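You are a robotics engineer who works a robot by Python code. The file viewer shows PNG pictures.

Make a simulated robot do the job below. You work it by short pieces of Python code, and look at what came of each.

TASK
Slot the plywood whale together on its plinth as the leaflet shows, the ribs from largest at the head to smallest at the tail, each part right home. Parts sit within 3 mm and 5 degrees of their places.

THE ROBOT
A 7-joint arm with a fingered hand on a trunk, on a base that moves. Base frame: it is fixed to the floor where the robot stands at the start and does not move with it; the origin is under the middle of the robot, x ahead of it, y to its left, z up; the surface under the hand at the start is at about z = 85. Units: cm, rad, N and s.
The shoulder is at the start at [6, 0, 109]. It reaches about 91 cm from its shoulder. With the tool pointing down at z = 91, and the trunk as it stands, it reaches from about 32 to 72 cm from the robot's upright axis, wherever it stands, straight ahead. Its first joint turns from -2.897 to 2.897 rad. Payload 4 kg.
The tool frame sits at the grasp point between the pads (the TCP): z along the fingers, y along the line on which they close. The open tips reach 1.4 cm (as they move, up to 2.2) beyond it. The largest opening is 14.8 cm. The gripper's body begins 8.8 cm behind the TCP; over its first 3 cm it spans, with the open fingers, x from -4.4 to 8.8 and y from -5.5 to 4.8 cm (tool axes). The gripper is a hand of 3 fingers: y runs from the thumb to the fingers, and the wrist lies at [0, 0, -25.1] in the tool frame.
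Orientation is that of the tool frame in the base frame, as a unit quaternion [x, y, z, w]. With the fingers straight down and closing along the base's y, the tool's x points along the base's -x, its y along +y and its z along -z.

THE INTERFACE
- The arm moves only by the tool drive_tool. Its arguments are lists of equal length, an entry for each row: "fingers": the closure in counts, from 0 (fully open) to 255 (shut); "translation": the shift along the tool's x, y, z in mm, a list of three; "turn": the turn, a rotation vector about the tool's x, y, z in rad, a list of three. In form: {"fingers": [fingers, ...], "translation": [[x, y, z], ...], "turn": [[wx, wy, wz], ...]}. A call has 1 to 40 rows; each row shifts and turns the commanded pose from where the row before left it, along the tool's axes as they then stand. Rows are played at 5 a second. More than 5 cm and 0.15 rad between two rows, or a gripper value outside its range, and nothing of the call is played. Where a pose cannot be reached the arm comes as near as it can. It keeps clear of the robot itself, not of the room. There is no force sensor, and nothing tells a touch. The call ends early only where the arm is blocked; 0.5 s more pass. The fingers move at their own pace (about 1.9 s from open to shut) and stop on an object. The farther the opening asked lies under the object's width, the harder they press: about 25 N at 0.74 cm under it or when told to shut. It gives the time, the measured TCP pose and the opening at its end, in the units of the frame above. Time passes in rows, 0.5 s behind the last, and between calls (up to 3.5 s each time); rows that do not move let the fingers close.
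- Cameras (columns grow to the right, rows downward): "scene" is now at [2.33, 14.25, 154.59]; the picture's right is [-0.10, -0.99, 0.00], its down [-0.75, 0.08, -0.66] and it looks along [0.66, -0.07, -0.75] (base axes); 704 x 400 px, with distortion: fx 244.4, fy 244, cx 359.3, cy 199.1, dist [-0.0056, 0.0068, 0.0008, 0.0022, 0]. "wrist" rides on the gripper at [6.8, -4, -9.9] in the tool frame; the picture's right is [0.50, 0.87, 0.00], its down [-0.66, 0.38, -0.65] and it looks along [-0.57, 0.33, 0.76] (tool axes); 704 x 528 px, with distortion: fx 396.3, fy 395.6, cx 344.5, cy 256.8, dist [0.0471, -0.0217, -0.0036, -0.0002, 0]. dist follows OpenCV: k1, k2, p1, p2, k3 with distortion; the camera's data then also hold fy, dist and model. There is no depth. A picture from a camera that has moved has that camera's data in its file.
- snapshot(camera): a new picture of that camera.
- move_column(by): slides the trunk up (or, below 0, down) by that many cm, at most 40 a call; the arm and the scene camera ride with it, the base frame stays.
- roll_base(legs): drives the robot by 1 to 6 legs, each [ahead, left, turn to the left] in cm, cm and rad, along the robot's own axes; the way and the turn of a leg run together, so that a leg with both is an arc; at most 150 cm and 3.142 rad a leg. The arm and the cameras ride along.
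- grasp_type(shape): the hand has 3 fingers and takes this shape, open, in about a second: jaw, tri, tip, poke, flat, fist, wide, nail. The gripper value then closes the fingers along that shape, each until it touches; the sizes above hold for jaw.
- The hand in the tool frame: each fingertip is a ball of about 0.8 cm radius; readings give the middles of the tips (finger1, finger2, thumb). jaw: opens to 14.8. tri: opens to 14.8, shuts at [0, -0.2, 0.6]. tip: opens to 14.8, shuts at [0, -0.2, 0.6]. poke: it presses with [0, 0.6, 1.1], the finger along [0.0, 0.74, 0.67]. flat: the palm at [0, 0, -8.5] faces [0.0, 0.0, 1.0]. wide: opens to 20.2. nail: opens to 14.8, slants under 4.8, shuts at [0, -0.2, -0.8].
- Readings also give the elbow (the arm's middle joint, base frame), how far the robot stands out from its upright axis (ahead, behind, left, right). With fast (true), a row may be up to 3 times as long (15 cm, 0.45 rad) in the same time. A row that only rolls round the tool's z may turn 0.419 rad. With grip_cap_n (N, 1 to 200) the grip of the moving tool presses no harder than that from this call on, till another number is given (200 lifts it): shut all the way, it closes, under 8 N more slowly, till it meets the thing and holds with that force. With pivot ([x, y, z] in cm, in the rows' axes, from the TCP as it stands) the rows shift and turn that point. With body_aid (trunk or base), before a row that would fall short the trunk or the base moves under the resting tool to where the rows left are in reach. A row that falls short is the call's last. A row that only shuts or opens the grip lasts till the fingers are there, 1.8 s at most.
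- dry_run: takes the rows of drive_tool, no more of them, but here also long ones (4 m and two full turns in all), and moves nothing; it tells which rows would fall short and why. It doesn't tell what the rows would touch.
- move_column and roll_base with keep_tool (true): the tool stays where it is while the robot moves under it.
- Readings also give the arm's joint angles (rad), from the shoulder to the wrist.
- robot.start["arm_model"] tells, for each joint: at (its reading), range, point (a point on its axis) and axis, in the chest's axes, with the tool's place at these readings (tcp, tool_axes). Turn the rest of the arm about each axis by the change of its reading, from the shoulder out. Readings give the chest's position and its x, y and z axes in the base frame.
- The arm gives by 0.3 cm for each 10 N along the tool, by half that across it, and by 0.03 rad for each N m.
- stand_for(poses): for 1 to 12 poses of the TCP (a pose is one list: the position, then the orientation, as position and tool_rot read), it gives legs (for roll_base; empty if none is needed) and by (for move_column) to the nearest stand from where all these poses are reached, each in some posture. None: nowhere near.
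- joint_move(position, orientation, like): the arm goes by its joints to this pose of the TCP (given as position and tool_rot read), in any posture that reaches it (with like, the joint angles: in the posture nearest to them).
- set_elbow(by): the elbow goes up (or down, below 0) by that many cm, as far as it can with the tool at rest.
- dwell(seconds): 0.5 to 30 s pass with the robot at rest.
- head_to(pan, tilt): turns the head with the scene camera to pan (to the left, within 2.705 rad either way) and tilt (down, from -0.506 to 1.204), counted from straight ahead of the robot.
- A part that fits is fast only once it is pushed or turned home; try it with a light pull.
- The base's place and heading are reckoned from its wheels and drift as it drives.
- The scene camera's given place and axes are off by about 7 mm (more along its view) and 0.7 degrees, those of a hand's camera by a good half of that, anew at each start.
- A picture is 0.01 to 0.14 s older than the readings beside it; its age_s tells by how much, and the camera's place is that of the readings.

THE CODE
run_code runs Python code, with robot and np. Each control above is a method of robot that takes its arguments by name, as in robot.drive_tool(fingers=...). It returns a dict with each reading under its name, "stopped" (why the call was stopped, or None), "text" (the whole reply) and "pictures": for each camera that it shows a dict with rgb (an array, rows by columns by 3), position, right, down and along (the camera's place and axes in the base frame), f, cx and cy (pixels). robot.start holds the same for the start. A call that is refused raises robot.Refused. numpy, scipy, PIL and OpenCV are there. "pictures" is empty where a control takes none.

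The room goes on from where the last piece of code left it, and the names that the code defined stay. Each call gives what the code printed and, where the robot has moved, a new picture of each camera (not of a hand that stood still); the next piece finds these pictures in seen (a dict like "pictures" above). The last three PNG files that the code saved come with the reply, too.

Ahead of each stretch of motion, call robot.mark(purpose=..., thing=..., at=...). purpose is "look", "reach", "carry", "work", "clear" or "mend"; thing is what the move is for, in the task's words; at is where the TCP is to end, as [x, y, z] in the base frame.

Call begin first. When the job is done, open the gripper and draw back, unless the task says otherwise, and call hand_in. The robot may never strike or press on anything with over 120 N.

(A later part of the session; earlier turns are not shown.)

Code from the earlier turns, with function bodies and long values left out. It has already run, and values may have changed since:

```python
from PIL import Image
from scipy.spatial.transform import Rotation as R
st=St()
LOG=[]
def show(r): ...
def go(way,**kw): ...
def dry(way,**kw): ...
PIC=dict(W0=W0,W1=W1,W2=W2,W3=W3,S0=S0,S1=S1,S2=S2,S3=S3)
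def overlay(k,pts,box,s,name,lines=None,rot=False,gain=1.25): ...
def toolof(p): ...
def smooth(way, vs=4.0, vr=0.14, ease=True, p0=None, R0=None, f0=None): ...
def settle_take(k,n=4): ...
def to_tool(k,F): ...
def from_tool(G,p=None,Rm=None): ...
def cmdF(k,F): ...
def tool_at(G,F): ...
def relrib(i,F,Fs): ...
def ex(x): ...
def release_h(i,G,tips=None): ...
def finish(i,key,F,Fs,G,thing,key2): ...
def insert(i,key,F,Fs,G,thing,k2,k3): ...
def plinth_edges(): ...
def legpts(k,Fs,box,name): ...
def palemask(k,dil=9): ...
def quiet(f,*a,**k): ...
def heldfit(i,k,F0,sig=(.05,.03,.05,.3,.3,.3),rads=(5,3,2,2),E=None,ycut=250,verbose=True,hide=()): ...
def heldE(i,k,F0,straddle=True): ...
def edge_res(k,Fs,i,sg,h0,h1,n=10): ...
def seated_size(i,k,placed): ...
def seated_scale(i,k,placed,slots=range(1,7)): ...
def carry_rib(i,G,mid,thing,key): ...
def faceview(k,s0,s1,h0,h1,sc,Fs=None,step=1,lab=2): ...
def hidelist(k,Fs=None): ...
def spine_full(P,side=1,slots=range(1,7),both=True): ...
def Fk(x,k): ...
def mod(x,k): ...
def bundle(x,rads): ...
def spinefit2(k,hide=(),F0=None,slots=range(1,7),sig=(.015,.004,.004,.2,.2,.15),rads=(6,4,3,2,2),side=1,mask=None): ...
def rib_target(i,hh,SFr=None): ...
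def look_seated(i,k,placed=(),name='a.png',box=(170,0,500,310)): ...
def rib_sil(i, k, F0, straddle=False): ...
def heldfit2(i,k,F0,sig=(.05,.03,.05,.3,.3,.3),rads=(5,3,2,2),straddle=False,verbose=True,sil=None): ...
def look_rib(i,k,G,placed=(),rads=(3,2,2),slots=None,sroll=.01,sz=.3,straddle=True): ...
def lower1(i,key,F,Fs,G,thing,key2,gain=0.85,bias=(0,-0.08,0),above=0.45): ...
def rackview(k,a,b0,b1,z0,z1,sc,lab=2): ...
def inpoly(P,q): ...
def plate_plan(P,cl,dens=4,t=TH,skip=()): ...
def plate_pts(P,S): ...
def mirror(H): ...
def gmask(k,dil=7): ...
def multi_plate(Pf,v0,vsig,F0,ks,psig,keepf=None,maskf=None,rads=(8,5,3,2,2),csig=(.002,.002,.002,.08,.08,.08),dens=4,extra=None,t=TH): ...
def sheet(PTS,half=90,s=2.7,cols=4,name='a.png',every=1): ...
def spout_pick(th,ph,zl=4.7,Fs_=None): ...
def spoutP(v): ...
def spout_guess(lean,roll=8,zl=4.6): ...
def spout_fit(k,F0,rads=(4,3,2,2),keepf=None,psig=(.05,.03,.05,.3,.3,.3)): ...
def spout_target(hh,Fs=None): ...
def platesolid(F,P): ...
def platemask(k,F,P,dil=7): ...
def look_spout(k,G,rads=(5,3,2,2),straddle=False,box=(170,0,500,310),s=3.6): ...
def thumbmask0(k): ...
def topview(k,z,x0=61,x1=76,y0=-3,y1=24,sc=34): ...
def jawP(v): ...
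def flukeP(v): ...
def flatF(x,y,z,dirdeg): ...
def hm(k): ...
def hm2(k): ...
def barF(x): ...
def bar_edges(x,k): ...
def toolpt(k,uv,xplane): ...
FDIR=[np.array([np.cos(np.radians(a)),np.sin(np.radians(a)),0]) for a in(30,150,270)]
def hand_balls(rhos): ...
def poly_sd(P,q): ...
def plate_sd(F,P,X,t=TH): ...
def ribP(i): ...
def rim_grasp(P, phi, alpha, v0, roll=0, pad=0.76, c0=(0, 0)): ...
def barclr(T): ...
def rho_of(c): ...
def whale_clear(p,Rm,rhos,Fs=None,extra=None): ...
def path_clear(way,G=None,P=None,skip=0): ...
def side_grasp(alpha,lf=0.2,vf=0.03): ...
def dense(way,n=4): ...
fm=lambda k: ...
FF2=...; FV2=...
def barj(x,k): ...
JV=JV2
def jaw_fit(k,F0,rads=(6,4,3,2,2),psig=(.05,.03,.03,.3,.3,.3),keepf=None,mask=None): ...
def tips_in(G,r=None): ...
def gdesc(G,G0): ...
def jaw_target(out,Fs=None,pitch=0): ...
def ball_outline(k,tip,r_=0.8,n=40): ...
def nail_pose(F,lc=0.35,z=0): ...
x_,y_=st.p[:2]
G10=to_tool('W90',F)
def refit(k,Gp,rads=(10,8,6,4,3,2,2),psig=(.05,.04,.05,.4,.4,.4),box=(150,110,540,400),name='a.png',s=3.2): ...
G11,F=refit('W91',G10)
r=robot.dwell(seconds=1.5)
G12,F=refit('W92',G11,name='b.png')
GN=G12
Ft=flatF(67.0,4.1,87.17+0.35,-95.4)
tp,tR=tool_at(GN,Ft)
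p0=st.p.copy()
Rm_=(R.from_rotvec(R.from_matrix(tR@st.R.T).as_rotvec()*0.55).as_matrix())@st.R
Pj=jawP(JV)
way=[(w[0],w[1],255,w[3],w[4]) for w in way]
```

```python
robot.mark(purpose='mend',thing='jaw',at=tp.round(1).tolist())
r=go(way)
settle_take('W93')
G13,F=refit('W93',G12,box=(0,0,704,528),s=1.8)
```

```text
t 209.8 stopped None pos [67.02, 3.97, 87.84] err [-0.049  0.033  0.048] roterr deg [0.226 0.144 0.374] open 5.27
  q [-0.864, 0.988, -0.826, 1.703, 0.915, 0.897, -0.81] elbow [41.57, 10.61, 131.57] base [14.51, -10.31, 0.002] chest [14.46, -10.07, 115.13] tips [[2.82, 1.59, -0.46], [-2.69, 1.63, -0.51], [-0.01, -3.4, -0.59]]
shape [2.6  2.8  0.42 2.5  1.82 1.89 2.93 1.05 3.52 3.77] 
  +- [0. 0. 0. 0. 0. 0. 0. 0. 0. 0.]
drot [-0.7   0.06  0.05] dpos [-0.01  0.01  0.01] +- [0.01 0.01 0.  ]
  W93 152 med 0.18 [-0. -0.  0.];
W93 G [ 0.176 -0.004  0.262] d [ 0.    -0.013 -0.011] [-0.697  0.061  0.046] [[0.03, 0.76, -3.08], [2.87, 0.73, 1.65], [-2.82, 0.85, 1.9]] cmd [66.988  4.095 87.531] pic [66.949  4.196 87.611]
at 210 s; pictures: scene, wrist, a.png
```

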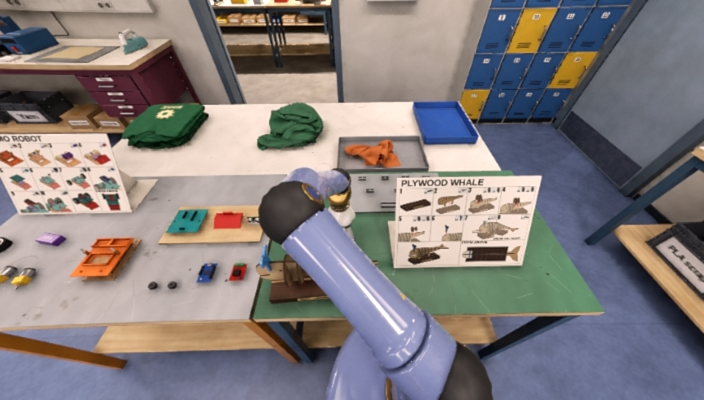

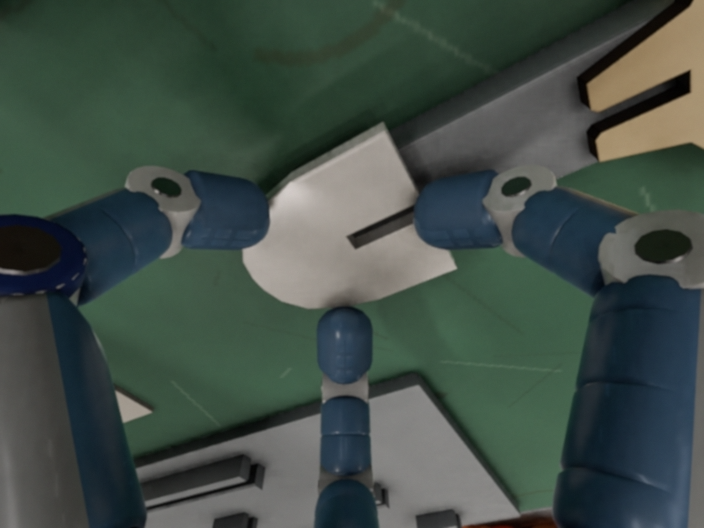

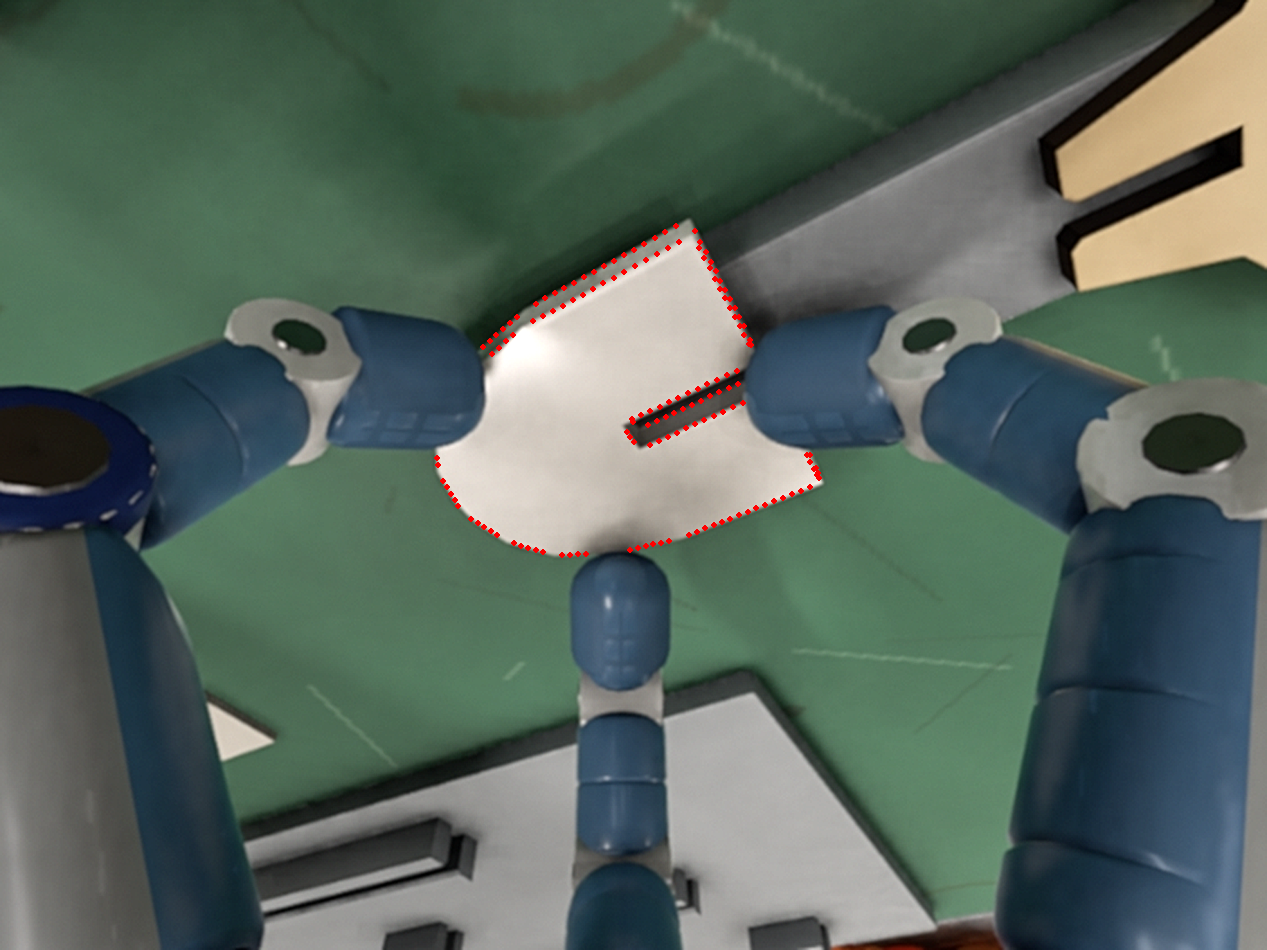

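```python
Image.fromarray(topview('W93',86.87,x0=61,x1=73,y0=-3,y1=17,sc=60)).save('a.png')
print(F)
```

```text
(array([66.949,  4.196, 87.611]), array([[ 0.996,  0.006, -0.086],
       [-0.087,  0.008, -0.996],
       [-0.005,  1.   ,  0.009]]))
at 210 s; pictures: a.png
```

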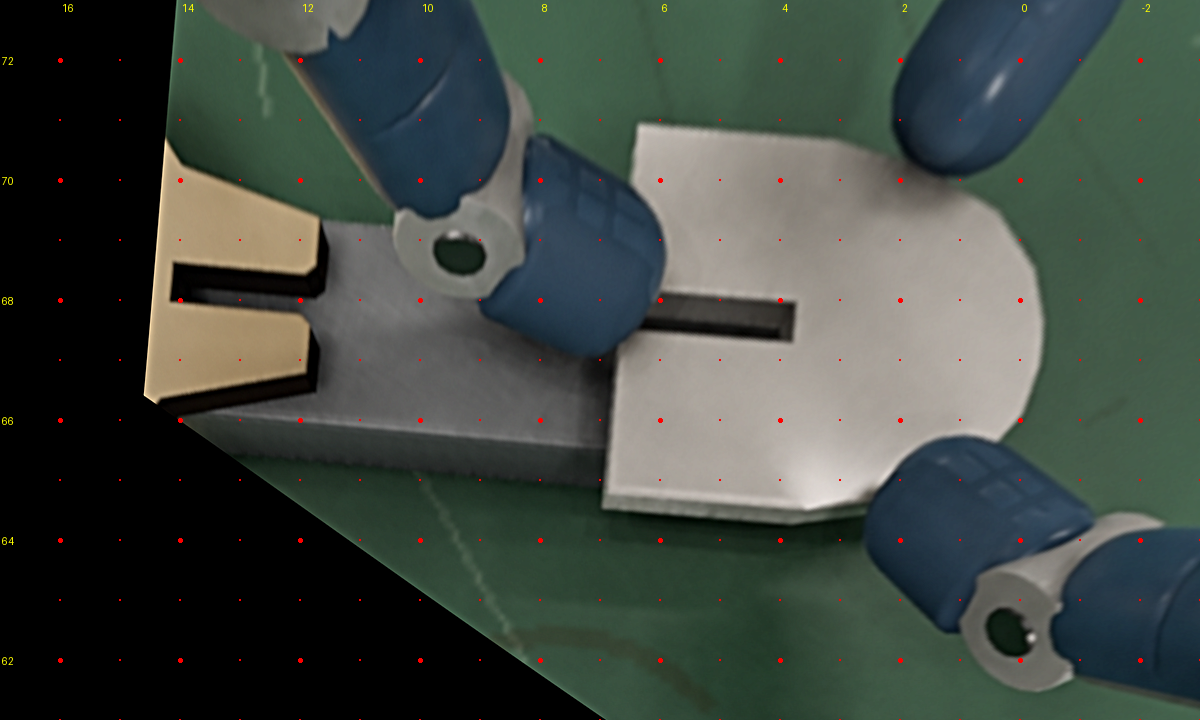

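```python
p0=st.p.copy()
r=go([(p0+[0,0,-0.25],None,255,2),(p0+[0,0,-0.40],None,255,2)])
settle_take('W94')
G14,F=refit('W94',G13,name=None)
p1=st.p.copy()
robot.mark(purpose='mend',thing='jaw',at=(p1+[0,0,2.8]).round(1).tolist())
r=go([(p1+[0,0,0.0],None,156,2),(p1+[0,0,0.45],None,148,2),(p1+[0,0,1.5],None,135,2),(p1+[0,0,2.8],None,110,2)])
r=robot.grasp_type(shape='jaw');st.f=0;st.last=r;LOG.append(r);show(r)
settle_take('W95')
Fj,X=jaw_fit('W95',F,rads=(10,8,6,4,3,2,2),psig=(.03,.08,.03,.4,.4,.4));JB95=Fj
print(Fj,cmdF('W95',Fj)[0],np.degrees(np.arctan2(Fj[1][1,2],Fj[1][0,2])))
overlay('W95',X,(0,0,704,528),1.8,'a.png')
```

```text
t 210.9 stopped None pos [67.24, 3.97, 87.5] err [0.171 0.033 0.108] roterr deg [0.226 0.144 0.374] open 5.32
  q [-0.859, 0.995, -0.819, 1.698, 0.918, 0.89, -0.812] elbow [41.69, 10.67, 131.57] base [14.51, -10.31, 0.002] chest [14.44, -10.08, 115.14] tips [[2.82, 1.59, -0.46], [-2.75, 1.52, -0.55], [-0.01, -3.4, -0.59]]
shape [2.6  2.8  0.42 2.5  1.82 1.89 2.93 1.05 3.52 3.77] 
  +- [0. 0. 0. 0. 0. 0. 0. 0. 0. 0.]
drot [0.44 0.26 0.33] dpos [-0.    0.06 -0.01] +- [0.01 0.01 0.  ]
  W94 148 med 0.17 [-0.  0.  0.];
W94 G [0.188 0.    0.199] d [ 0.012  0.004 -0.062] [0.436 0.259 0.327] [[0.06, 0.67, -3.07], [2.8, 0.71, 1.77], [-2.83, 0.82, 1.89]] cmd [66.987  4.107 87.193] pic [67.099  4.104 87.298]
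t 212.6 stopped None pos [67.15, 3.83, 90.15] err [ 0.081 -0.107 -0.042] roterr deg [0.226 0.144 0.374] open 8.29
  q [-0.876, 0.944, -0.85, 1.705, 0.871, 0.929, -0.785] elbow [40.77, 10.25, 132.89] base [14.51, -10.31, 0.002] chest [14.47, -10.07, 115.13] tips [[4.37, 2.52, 0.55], [-4.25, 2.36, 0.64], [0.05, -4.94, 0.57]]
t 213.5 stopped None pos [67.15, 3.81, 90.13] err [ 0.081 -0.127 -0.062] roterr deg [0.226 0.144 0.374] open 14.47
  q [-0.876, 0.944, -0.85, 1.703, 0.871, 0.93, -0.785] elbow [40.77, 10.25, 132.89] base [14.51, -10.31, 0.002] chest [14.47, -10.08, 115.13] tips [[7.12, 4.13, 0.58], [-6.97, 3.96, 0.6], [0.0, -8.18, 0.54]]
shape [2.6  2.8  0.42 2.5  1.82 1.89 2.93 1.05 3.52 3.77] 
  +- [0. 0. 0. 0. 0. 0. 0. 0. 0. 0.]
drot [-0.22  0.08  0.6 ] dpos [-0.   -0.13 -0.  ] +- [0.01 0.01 0.  ]
  W95 199 med 0.19 [-0.  0. -0.];
(array([67.094,  4.106, 87.166]), array([[ 0.997, -0.012, -0.08 ],
       [-0.08 ,  0.006, -0.997],
       [ 0.013,  1.   ,  0.005]])) [67.063  4.125 87.286] -94.58837339810425
at 213 s; pictures: scene, wrist, a.png
```

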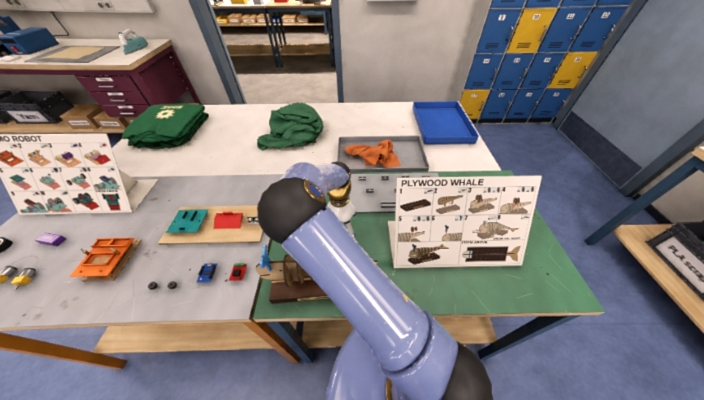

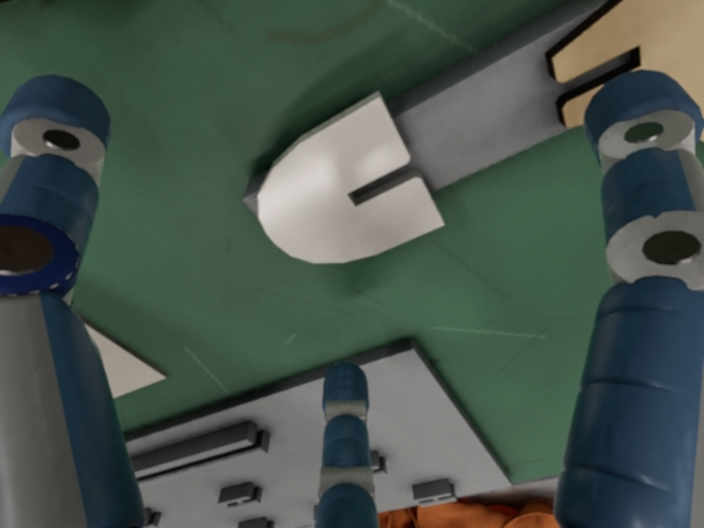

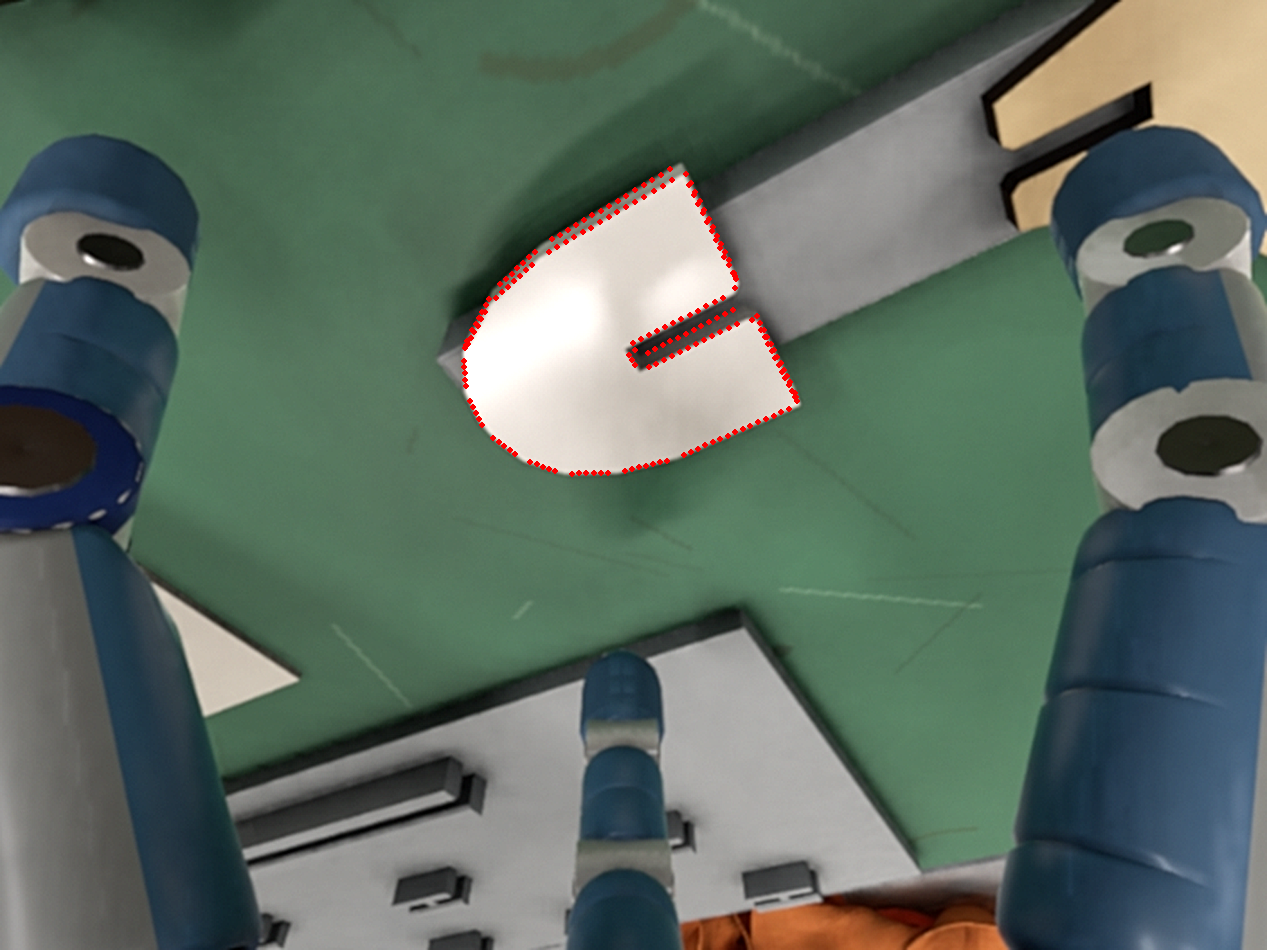

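```python
JB=flatF(67.07,4.11,87.18,-94.7)
ALPHA=5.5
gs=side_grasp(ALPHA,0.2,-0.4)
gp,gR=JB[0]+JB[1]@gs[0],JB[1]@gs[1]
print(gp,np.degrees(R.from_matrix(gR@st.R.T).as_rotvec()))
for c in (118,140,158):
    rho=rho_of(c);T=np.array([d*rho+[0,0,.6] for d in FDIR]);print(c,np.round((gs[0]+T@gs[1].T),2).tolist())
half=R.from_rotvec(R.from_matrix(gR@st.R.T).as_rotvec()*0.72).as_matrix()@st.R
way=smooth([((st.p*.28+gp*.72)*[1,1,0]+[0,0,90.1],half,95),(gp+[0,0,2.0],gR,118),(gp+[0,0,1.0],gR,118)],vs=1.5,vr=0.14)
print(len(way))
for w in way:
    rho=rho_of(w[2]);T=w[0]+np.array([d*rho+[0,0,.6] for d in FDIR])@w[1].T
    print(np.round(w[0],2),w[2],np.round(plate_sd(JB,Pj,T)-.8,2),np.round(plate_sd(FF2,flukeP(FV2),T)-.8,2).min())
path_clear(way);dry(way)
```

```text
[66.881  1.808 87.18 ] [ 4.956 -3.64  60.037]
118 [[-4.16, -0.37, -0.14], [4.16, -0.37, -0.14], [0.0, -1.06, 7.03]]
140 [[-3.59, -0.4, 0.19], [3.59, -0.4, 0.19], [0.0, -1.0, 6.38]]
158 [[-3.13, -0.42, 0.45], [3.13, -0.42, 0.45], [0.0, -0.94, 5.85]]
10
[67.06  3.81 90.19] 10 [4.71 4.69 4.65] 1.35
[67.03  3.56 90.19] 28 [3.93 4.35 4.12] 1.51
[67.01  3.3  90.18] 46 [3.1  3.97 3.7 ] 2.13
[66.99  3.04 90.16] 62 [2.35 3.55 3.44] 3.0
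[66.97  2.78 90.14] 76 [1.81 3.13 3.19] 3.95
[66.94  2.51 90.11] 90 [1.62 2.69 3.02] 4.91
[66.92  2.25 90.03] 102 [1.65 2.27 2.9 ] 5.83
[66.9   1.99 89.77] 112 [1.51 1.75 2.7 ] 6.65
[66.88  1.81 88.87] 118 [0.9  0.9  2.47] 7.09
[66.88  1.81 88.18] 118 [0.6  0.6  2.46] 7.03
{'spout': (14.61, 'cam', 0), 'spine': (5.94, 'cam', 4), 'ribs': (5.32, 'cam', 3), 'table': (0.97, 'f3.0', 9), 'leaf': (7.26, 'cam', 9)}
10 rows: every row is in reach
fingertips at the last pose, as now bent (base frame): [[60.2, 6.5, 88.0], [74.2, 5.3, 88.0], [66.2, -6.3, 86.8]]
at 213 s; pictures: scene, wrist
```

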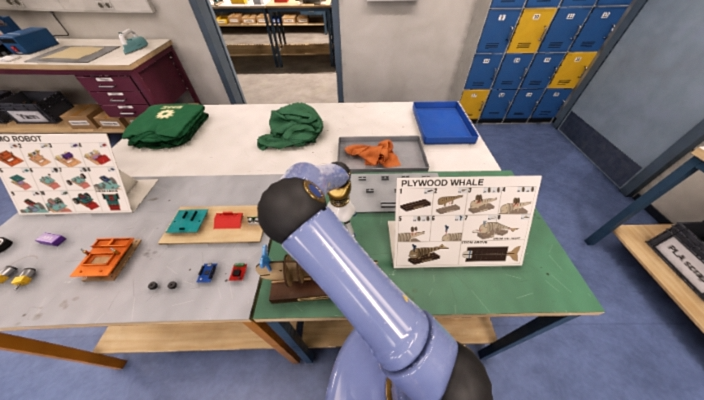

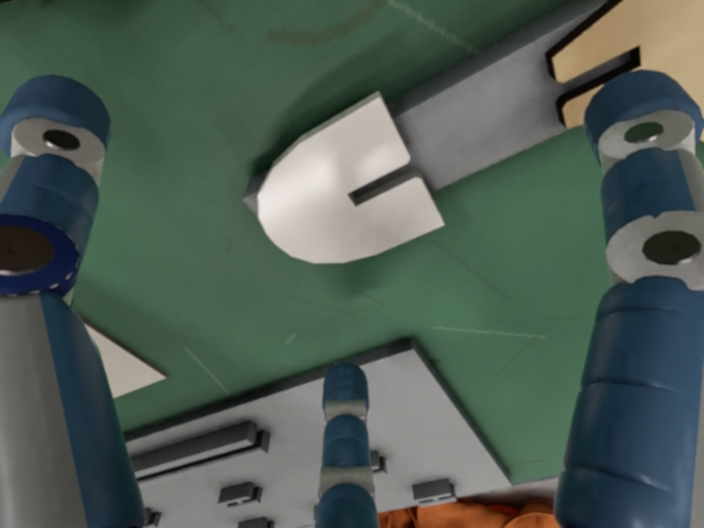

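```python
robot.mark(purpose='mend',thing='jaw',at=gp.round(1).tolist())
r=go(way)
settle_take('W96')
Fj,X=jaw_fit('W96',JB,rads=(10,8,6,4,3,2,2),psig=(.03,.08,.03,.4,.4,.4));JB96=Fj
print(Fj,cmdF('W96',Fj)[0],np.degrees(np.arctan2(Fj[1][1,2],Fj[1][0,2])))
print(tips_in(to_tool('W96',Fj)))
overlay('W96',X,(0,0,704,528),1.8,'a.png')
```

```text
t 215.9 stopped None pos [66.79, 1.76, 88.22] err [-0.091 -0.048  0.04 ] roterr deg [-0.213  0.229  0.12 ] open 7.73
  q [-0.621, 0.834, -0.56, 1.773, 0.771, 0.749, -1.876] elbow [43.93, 3.97, 135.23] base [14.51, -10.31, 0.002] chest [14.46, -10.08, 115.15] tips [[3.97, 2.32, 0.59], [-4.0, 2.27, 0.61], [-0.03, -4.78, 0.56]]
shape [2.6  2.8  0.42 2.5  1.82 1.89 2.93 1.05 3.52 3.77] 
  +- [0. 0. 0. 0. 0. 0. 0. 0. 0. 0.]
drot [0.32 0.21 0.13] dpos [-0.04  0.02 -0.03] +- [0.01 0.01 0.01]
  W96 162 med 0.15 [-0.  0.  0.];
(array([67.033,  4.14 , 87.201]), array([[ 0.997, -0.003, -0.078],
       [-0.078, -0.005, -0.997],
       [ 0.002,  1.   , -0.006]])) [67.119  4.113 87.225] -94.48881454257757
[[-4.02, 0.61, -0.06], [3.95, 0.54, -0.01], [-0.02, 0.01, 7.02]]
at 216 s; pictures: scene, wrist, a.png
```

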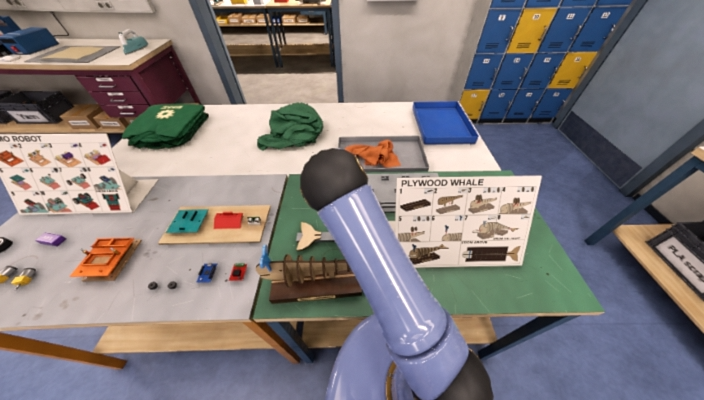

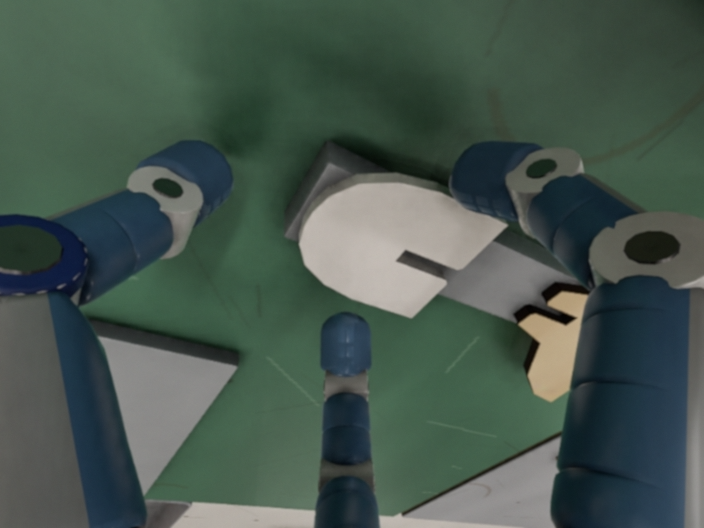

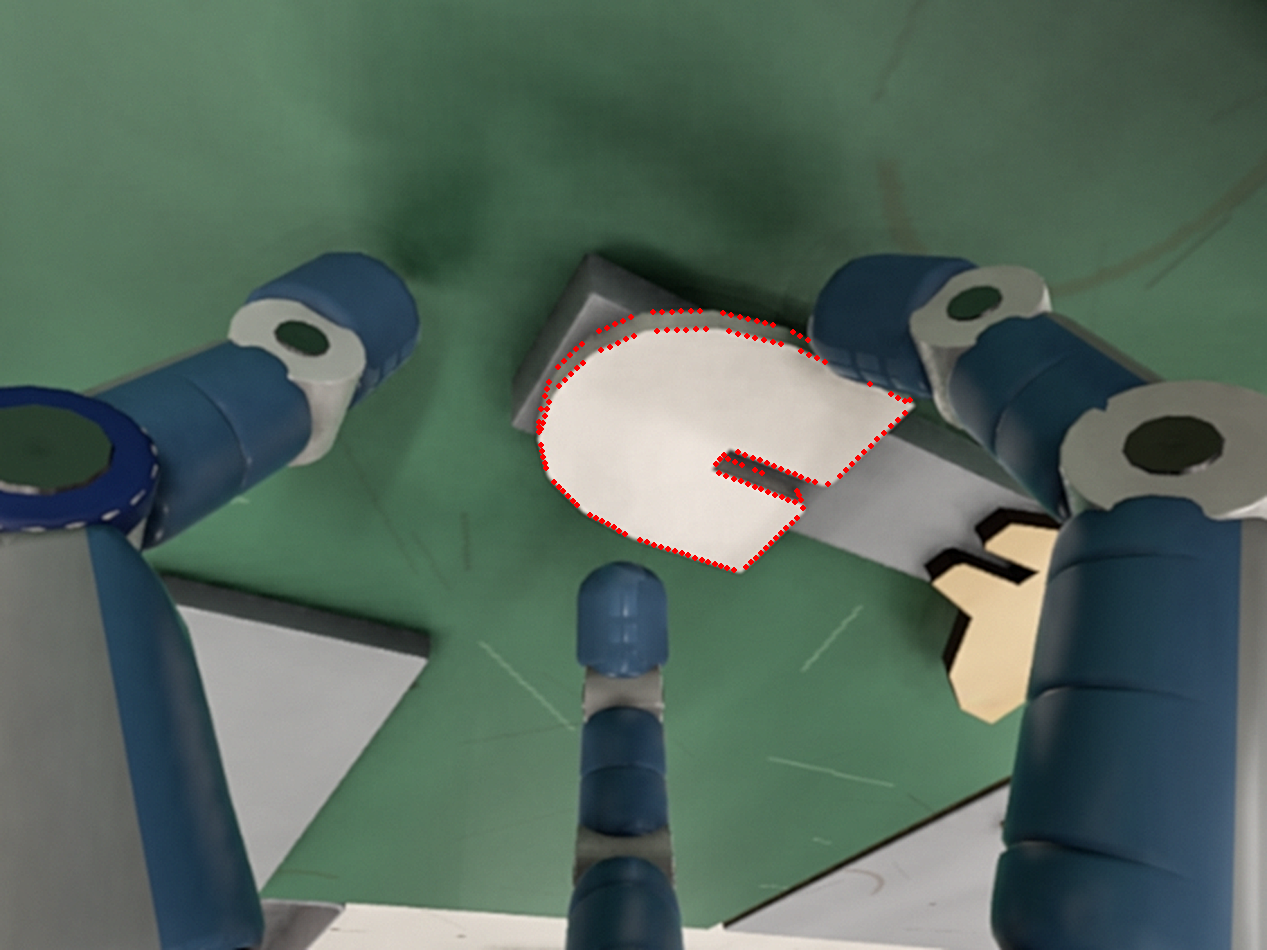

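```python
Fc=cmdF('W96',JB96)
gp2=st.p+[0.03,0.0,-0.98]
r=go([(gp2+[0,0,.35],None,118,2),(gp2,None,118,2),(gp2,None,118,2)])
settle_take('W97')
Ga,F=refit('W97',(to_tool('W96',JB96)[0]+st.R.T@[-.03,0,.98],to_tool('W96',JB96)[1]),name='a.png')
```

```text
t 216.6 stopped None pos [66.99, 1.81, 87.28] err [0.079 0.002 0.08 ] roterr deg [-0.213  0.223  0.234] open 7.95
  q [-0.607, 0.855, -0.545, 1.768, 0.782, 0.733, -1.887] elbow [43.93, 4.05, 134.97] base [14.51, -10.31, 0.002] chest [14.48, -10.08, 115.15] tips [[4.08, 2.38, 0.55], [-4.08, 2.39, 0.53], [0.0, -4.79, 0.53]]
shape [2.6  2.8  0.42 2.5  1.82 1.89 2.93 1.05 3.52 3.77] 
  +- [0. 0. 0. 0. 0. 0. 0. 0. 0. 0.]
drot [-0.13  0.03 -0.  ] dpos [-0.08  0.03 -0.04] +- [0.01 0.01 0.01]
  W97 181 med 0.16 [-0.  0.  0.];
W97 G [0.064 2.349 0.166] d [ 0.083  0.043 -0.03 ] [-0.132  0.034 -0.004] [[-4.02, -0.36, -0.07], [4.14, -0.38, -0.07], [0.05, -0.99, 7.08]] cmd [67.04  4.16 87.26] pic [67.052  4.238 87.223]
at 217 s; pictures: scene, wrist, a.png
```

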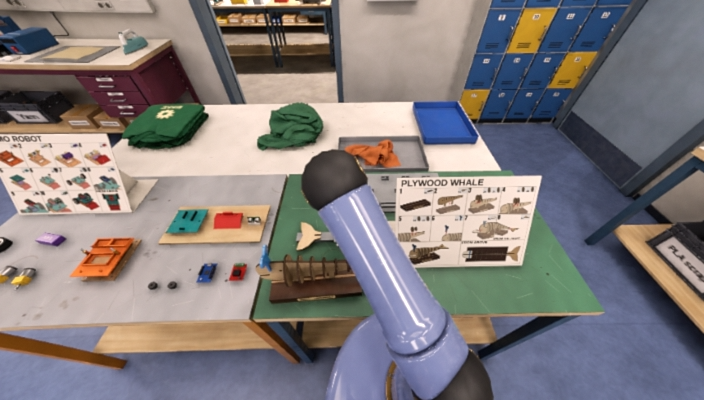

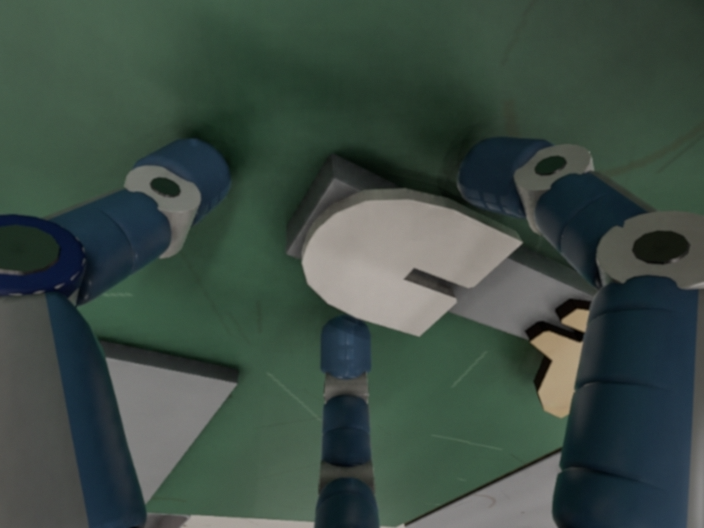

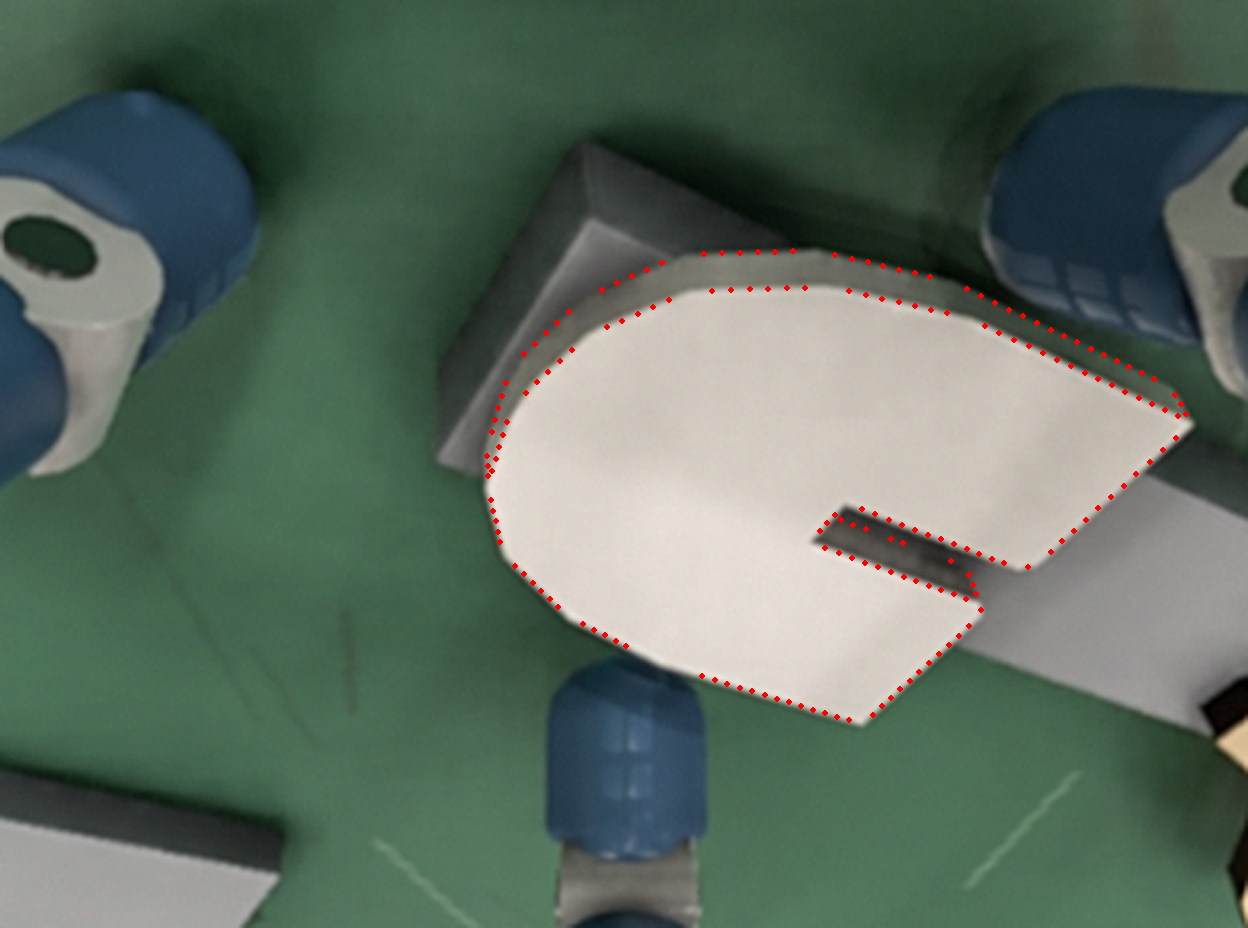

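```python
p0=st.p+[0.01,0.1,-0.02]
r=go([(p0,None,132,2),(p0,None,158,2)],grip_cap_n=4)
settle_take('W98')
Gb,F=refit('W98',Ga,name='a.png')
r=go([(p0+[0,0,.5],None,158,2)])
settle_take('W99')
Gc,F=refit('W99',Gb,name='b.png')
```

```text
t 218.3 stopped None pos [67.0, 1.93, 87.2] err [0.079 0.022 0.02 ] roterr deg [-0.213  0.229  0.12 ] open 5.9
  q [-0.609, 0.853, -0.543, 1.772, 0.782, 0.73, -1.885] elbow [43.96, 4.11, 135.1] base [14.51, -10.31, 0.002] chest [14.47, -10.08, 115.15] tips [[3.42, 1.68, 0.63], [-3.41, 1.67, 0.61], [-0.01, -3.57, 0.52]]
shape [2.6  2.8  0.42 2.5  1.82 1.89 2.93 1.05 3.52 3.77] 
  +- [0. 0. 0. 0. 0. 0. 0. 0. 0. 0.]
drot [ 0.09  0.02 -0.08] dpos [0.12 0.   0.48] +- [0.01 0.01 0.01]
  W98 155 med 0.19 [ 0. -0. -0.];
W98 G [-0.061  1.87   0.122] d [-0.125 -0.479 -0.044] [ 0.092  0.018 -0.083] [[-3.48, -0.51, 0.14], [3.35, -0.52, 0.16], [-0.06, -0.87, 5.39]] cmd [67.135  3.77  87.237] pic [67.065  3.827 87.319]
t 218.9 stopped None pos [66.89, 1.95, 87.77] err [-0.031  0.042  0.09 ] roterr deg [-0.217  0.114  0.114] open 5.9
  q [-0.614, 0.845, -0.548, 1.772, 0.775, 0.738, -1.876] elbow [43.76, 4.12, 135.14] base [14.51, -10.31, 0.002] chest [14.46, -10.08, 115.15] tips [[3.42, 1.68, 0.63], [-3.41, 1.67, 0.61], [-0.01, -3.57, 0.52]]
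shape [2.6  2.8  0.42 2.5  1.82 1.89 2.93 1.05 3.52 3.77] 
  +- [0. 0. 0. 0. 0. 0. 0. 0. 0. 0.]
drot [-0.72 -0.11 -0.08] dpos [ 0.   -0.01  0.01] +- [0.01 0.01 0.01]
  W99 160 med 0.18 [ 0. -0. -0.];
W99 G [-0.062  1.863  0.135] d [-0.001 -0.007  0.013] [-0.724 -0.112 -0.077] [[-3.48, -0.5, 0.14], [3.35, -0.5, 0.14], [-0.05, -0.92, 5.37]] cmd [67.135  3.764 87.723] pic [66.981  3.717 87.793]
at 219 s; pictures: scene, wrist, a.png, b.png
```

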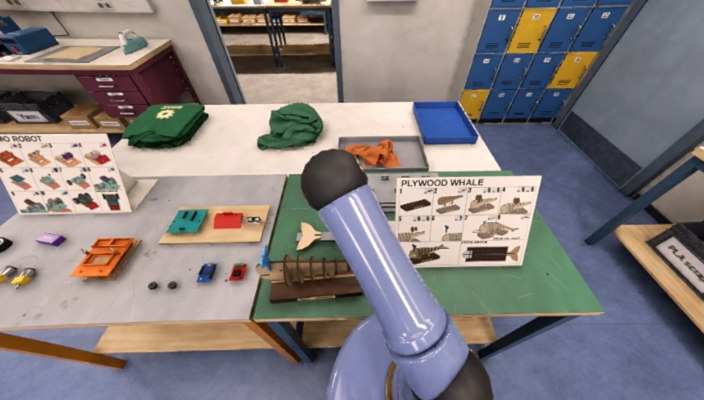

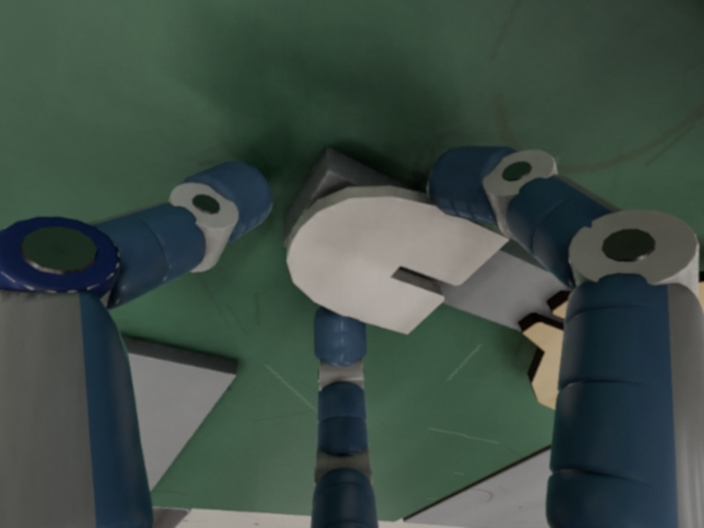

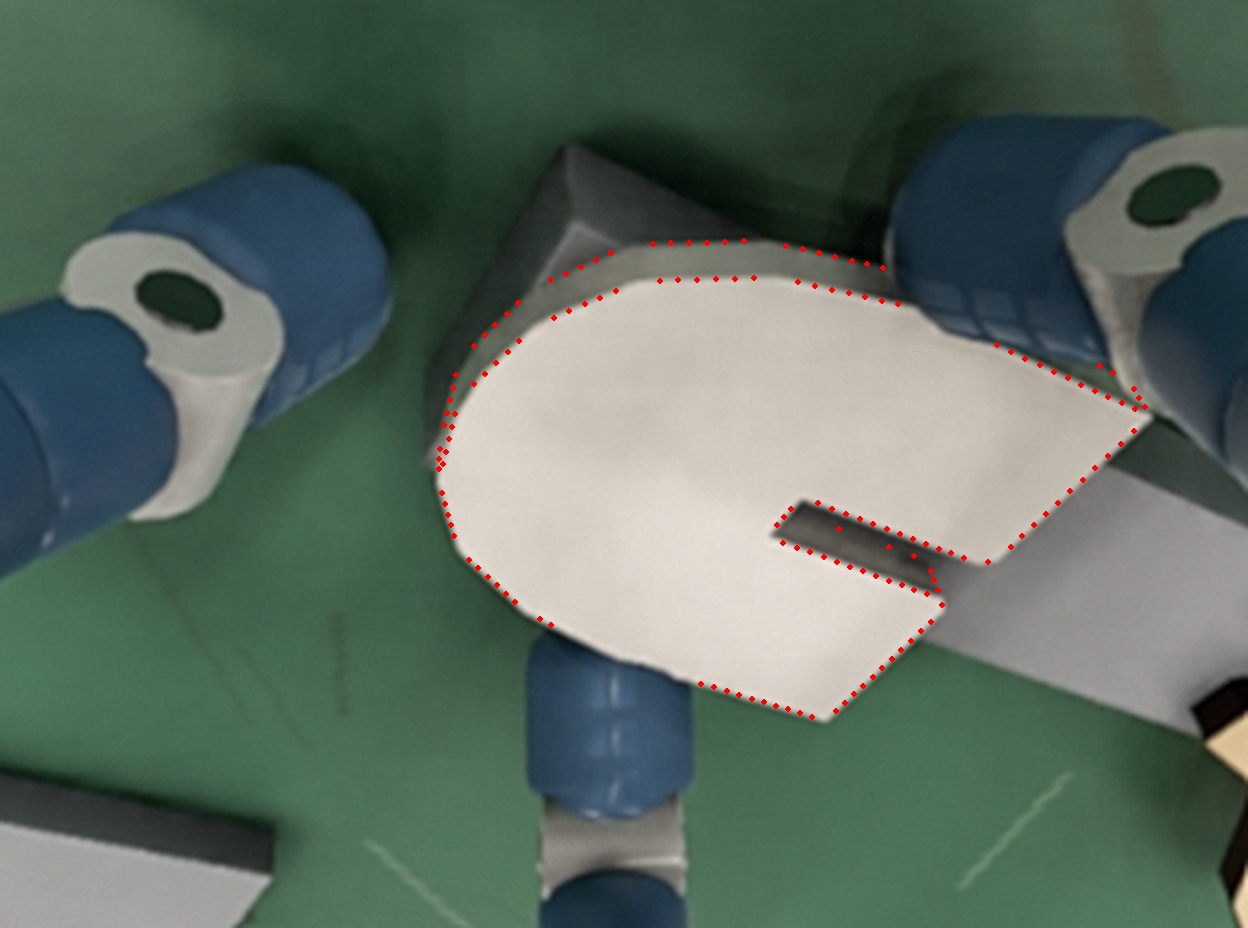

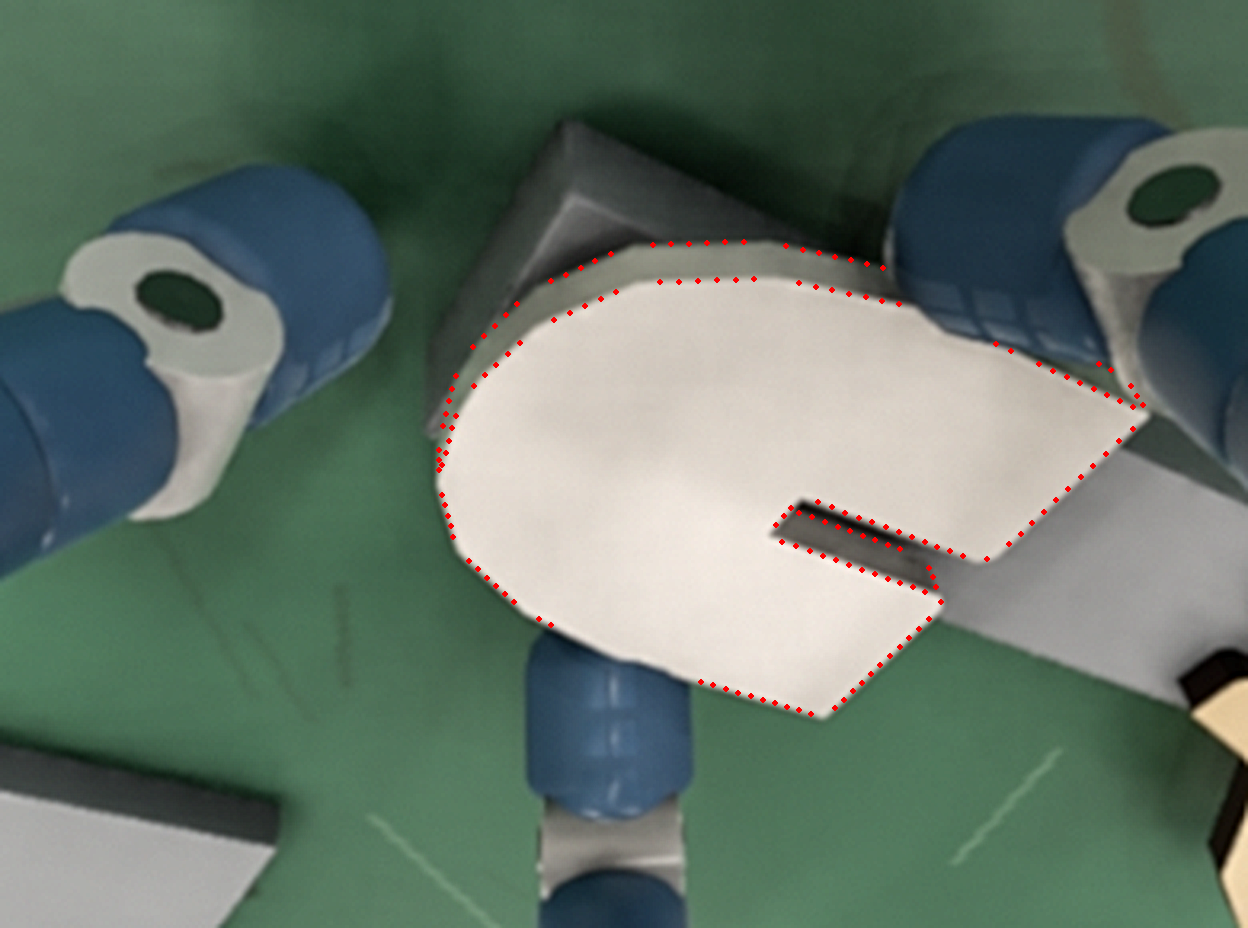

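```python
r=robot.dwell(seconds=3);st.last=r;LOG.append(r);show(r)
settle_take('W100')
Gd,F=refit('W100',Gc,name='b.png')
print(np.degrees(R.from_matrix(F[1].T@flatF(0,0,0,-94.6)[1]).as_rotvec()))
```

```text
t 221.9 stopped None pos [66.89, 1.97, 87.75] err [-0.031  0.062  0.07 ] roterr deg [-0.213  0.229  0.12 ] open 5.9
  q [-0.614, 0.845, -0.548, 1.772, 0.775, 0.738, -1.876] elbow [43.72, 4.26, 135.29] base [14.51, -10.31, 0.002] chest [14.47, -10.08, 115.15] tips [[3.42, 1.68, 0.63], [-3.41, 1.67, 0.61], [-0.01, -3.57, 0.52]]
shape [2.6  2.8  0.42 2.5  1.82 1.89 2.93 1.05 3.52 3.77] 
  +- [0. 0. 0. 0. 0. 0. 0. 0. 0. 0.]
drot [-0.01 -0.    0.01] dpos [ 0. -0. -0.] +- [0.01 0.01 0.01]
  W100 160 med 0.20 [ 0.  0. -0.];
W100 G [-0.062  1.864  0.136] d [-0.     0.001  0.001] [-0.009 -0.003  0.008] [[-3.48, -0.5, 0.14], [3.35, -0.5, 0.14], [-0.05, -0.92, 5.37]] cmd [67.136  3.765 87.723] pic [66.985  3.731 87.779]
[0.443 0.028 0.132]
at 222 s; pictures: scene, wrist, b.png
```

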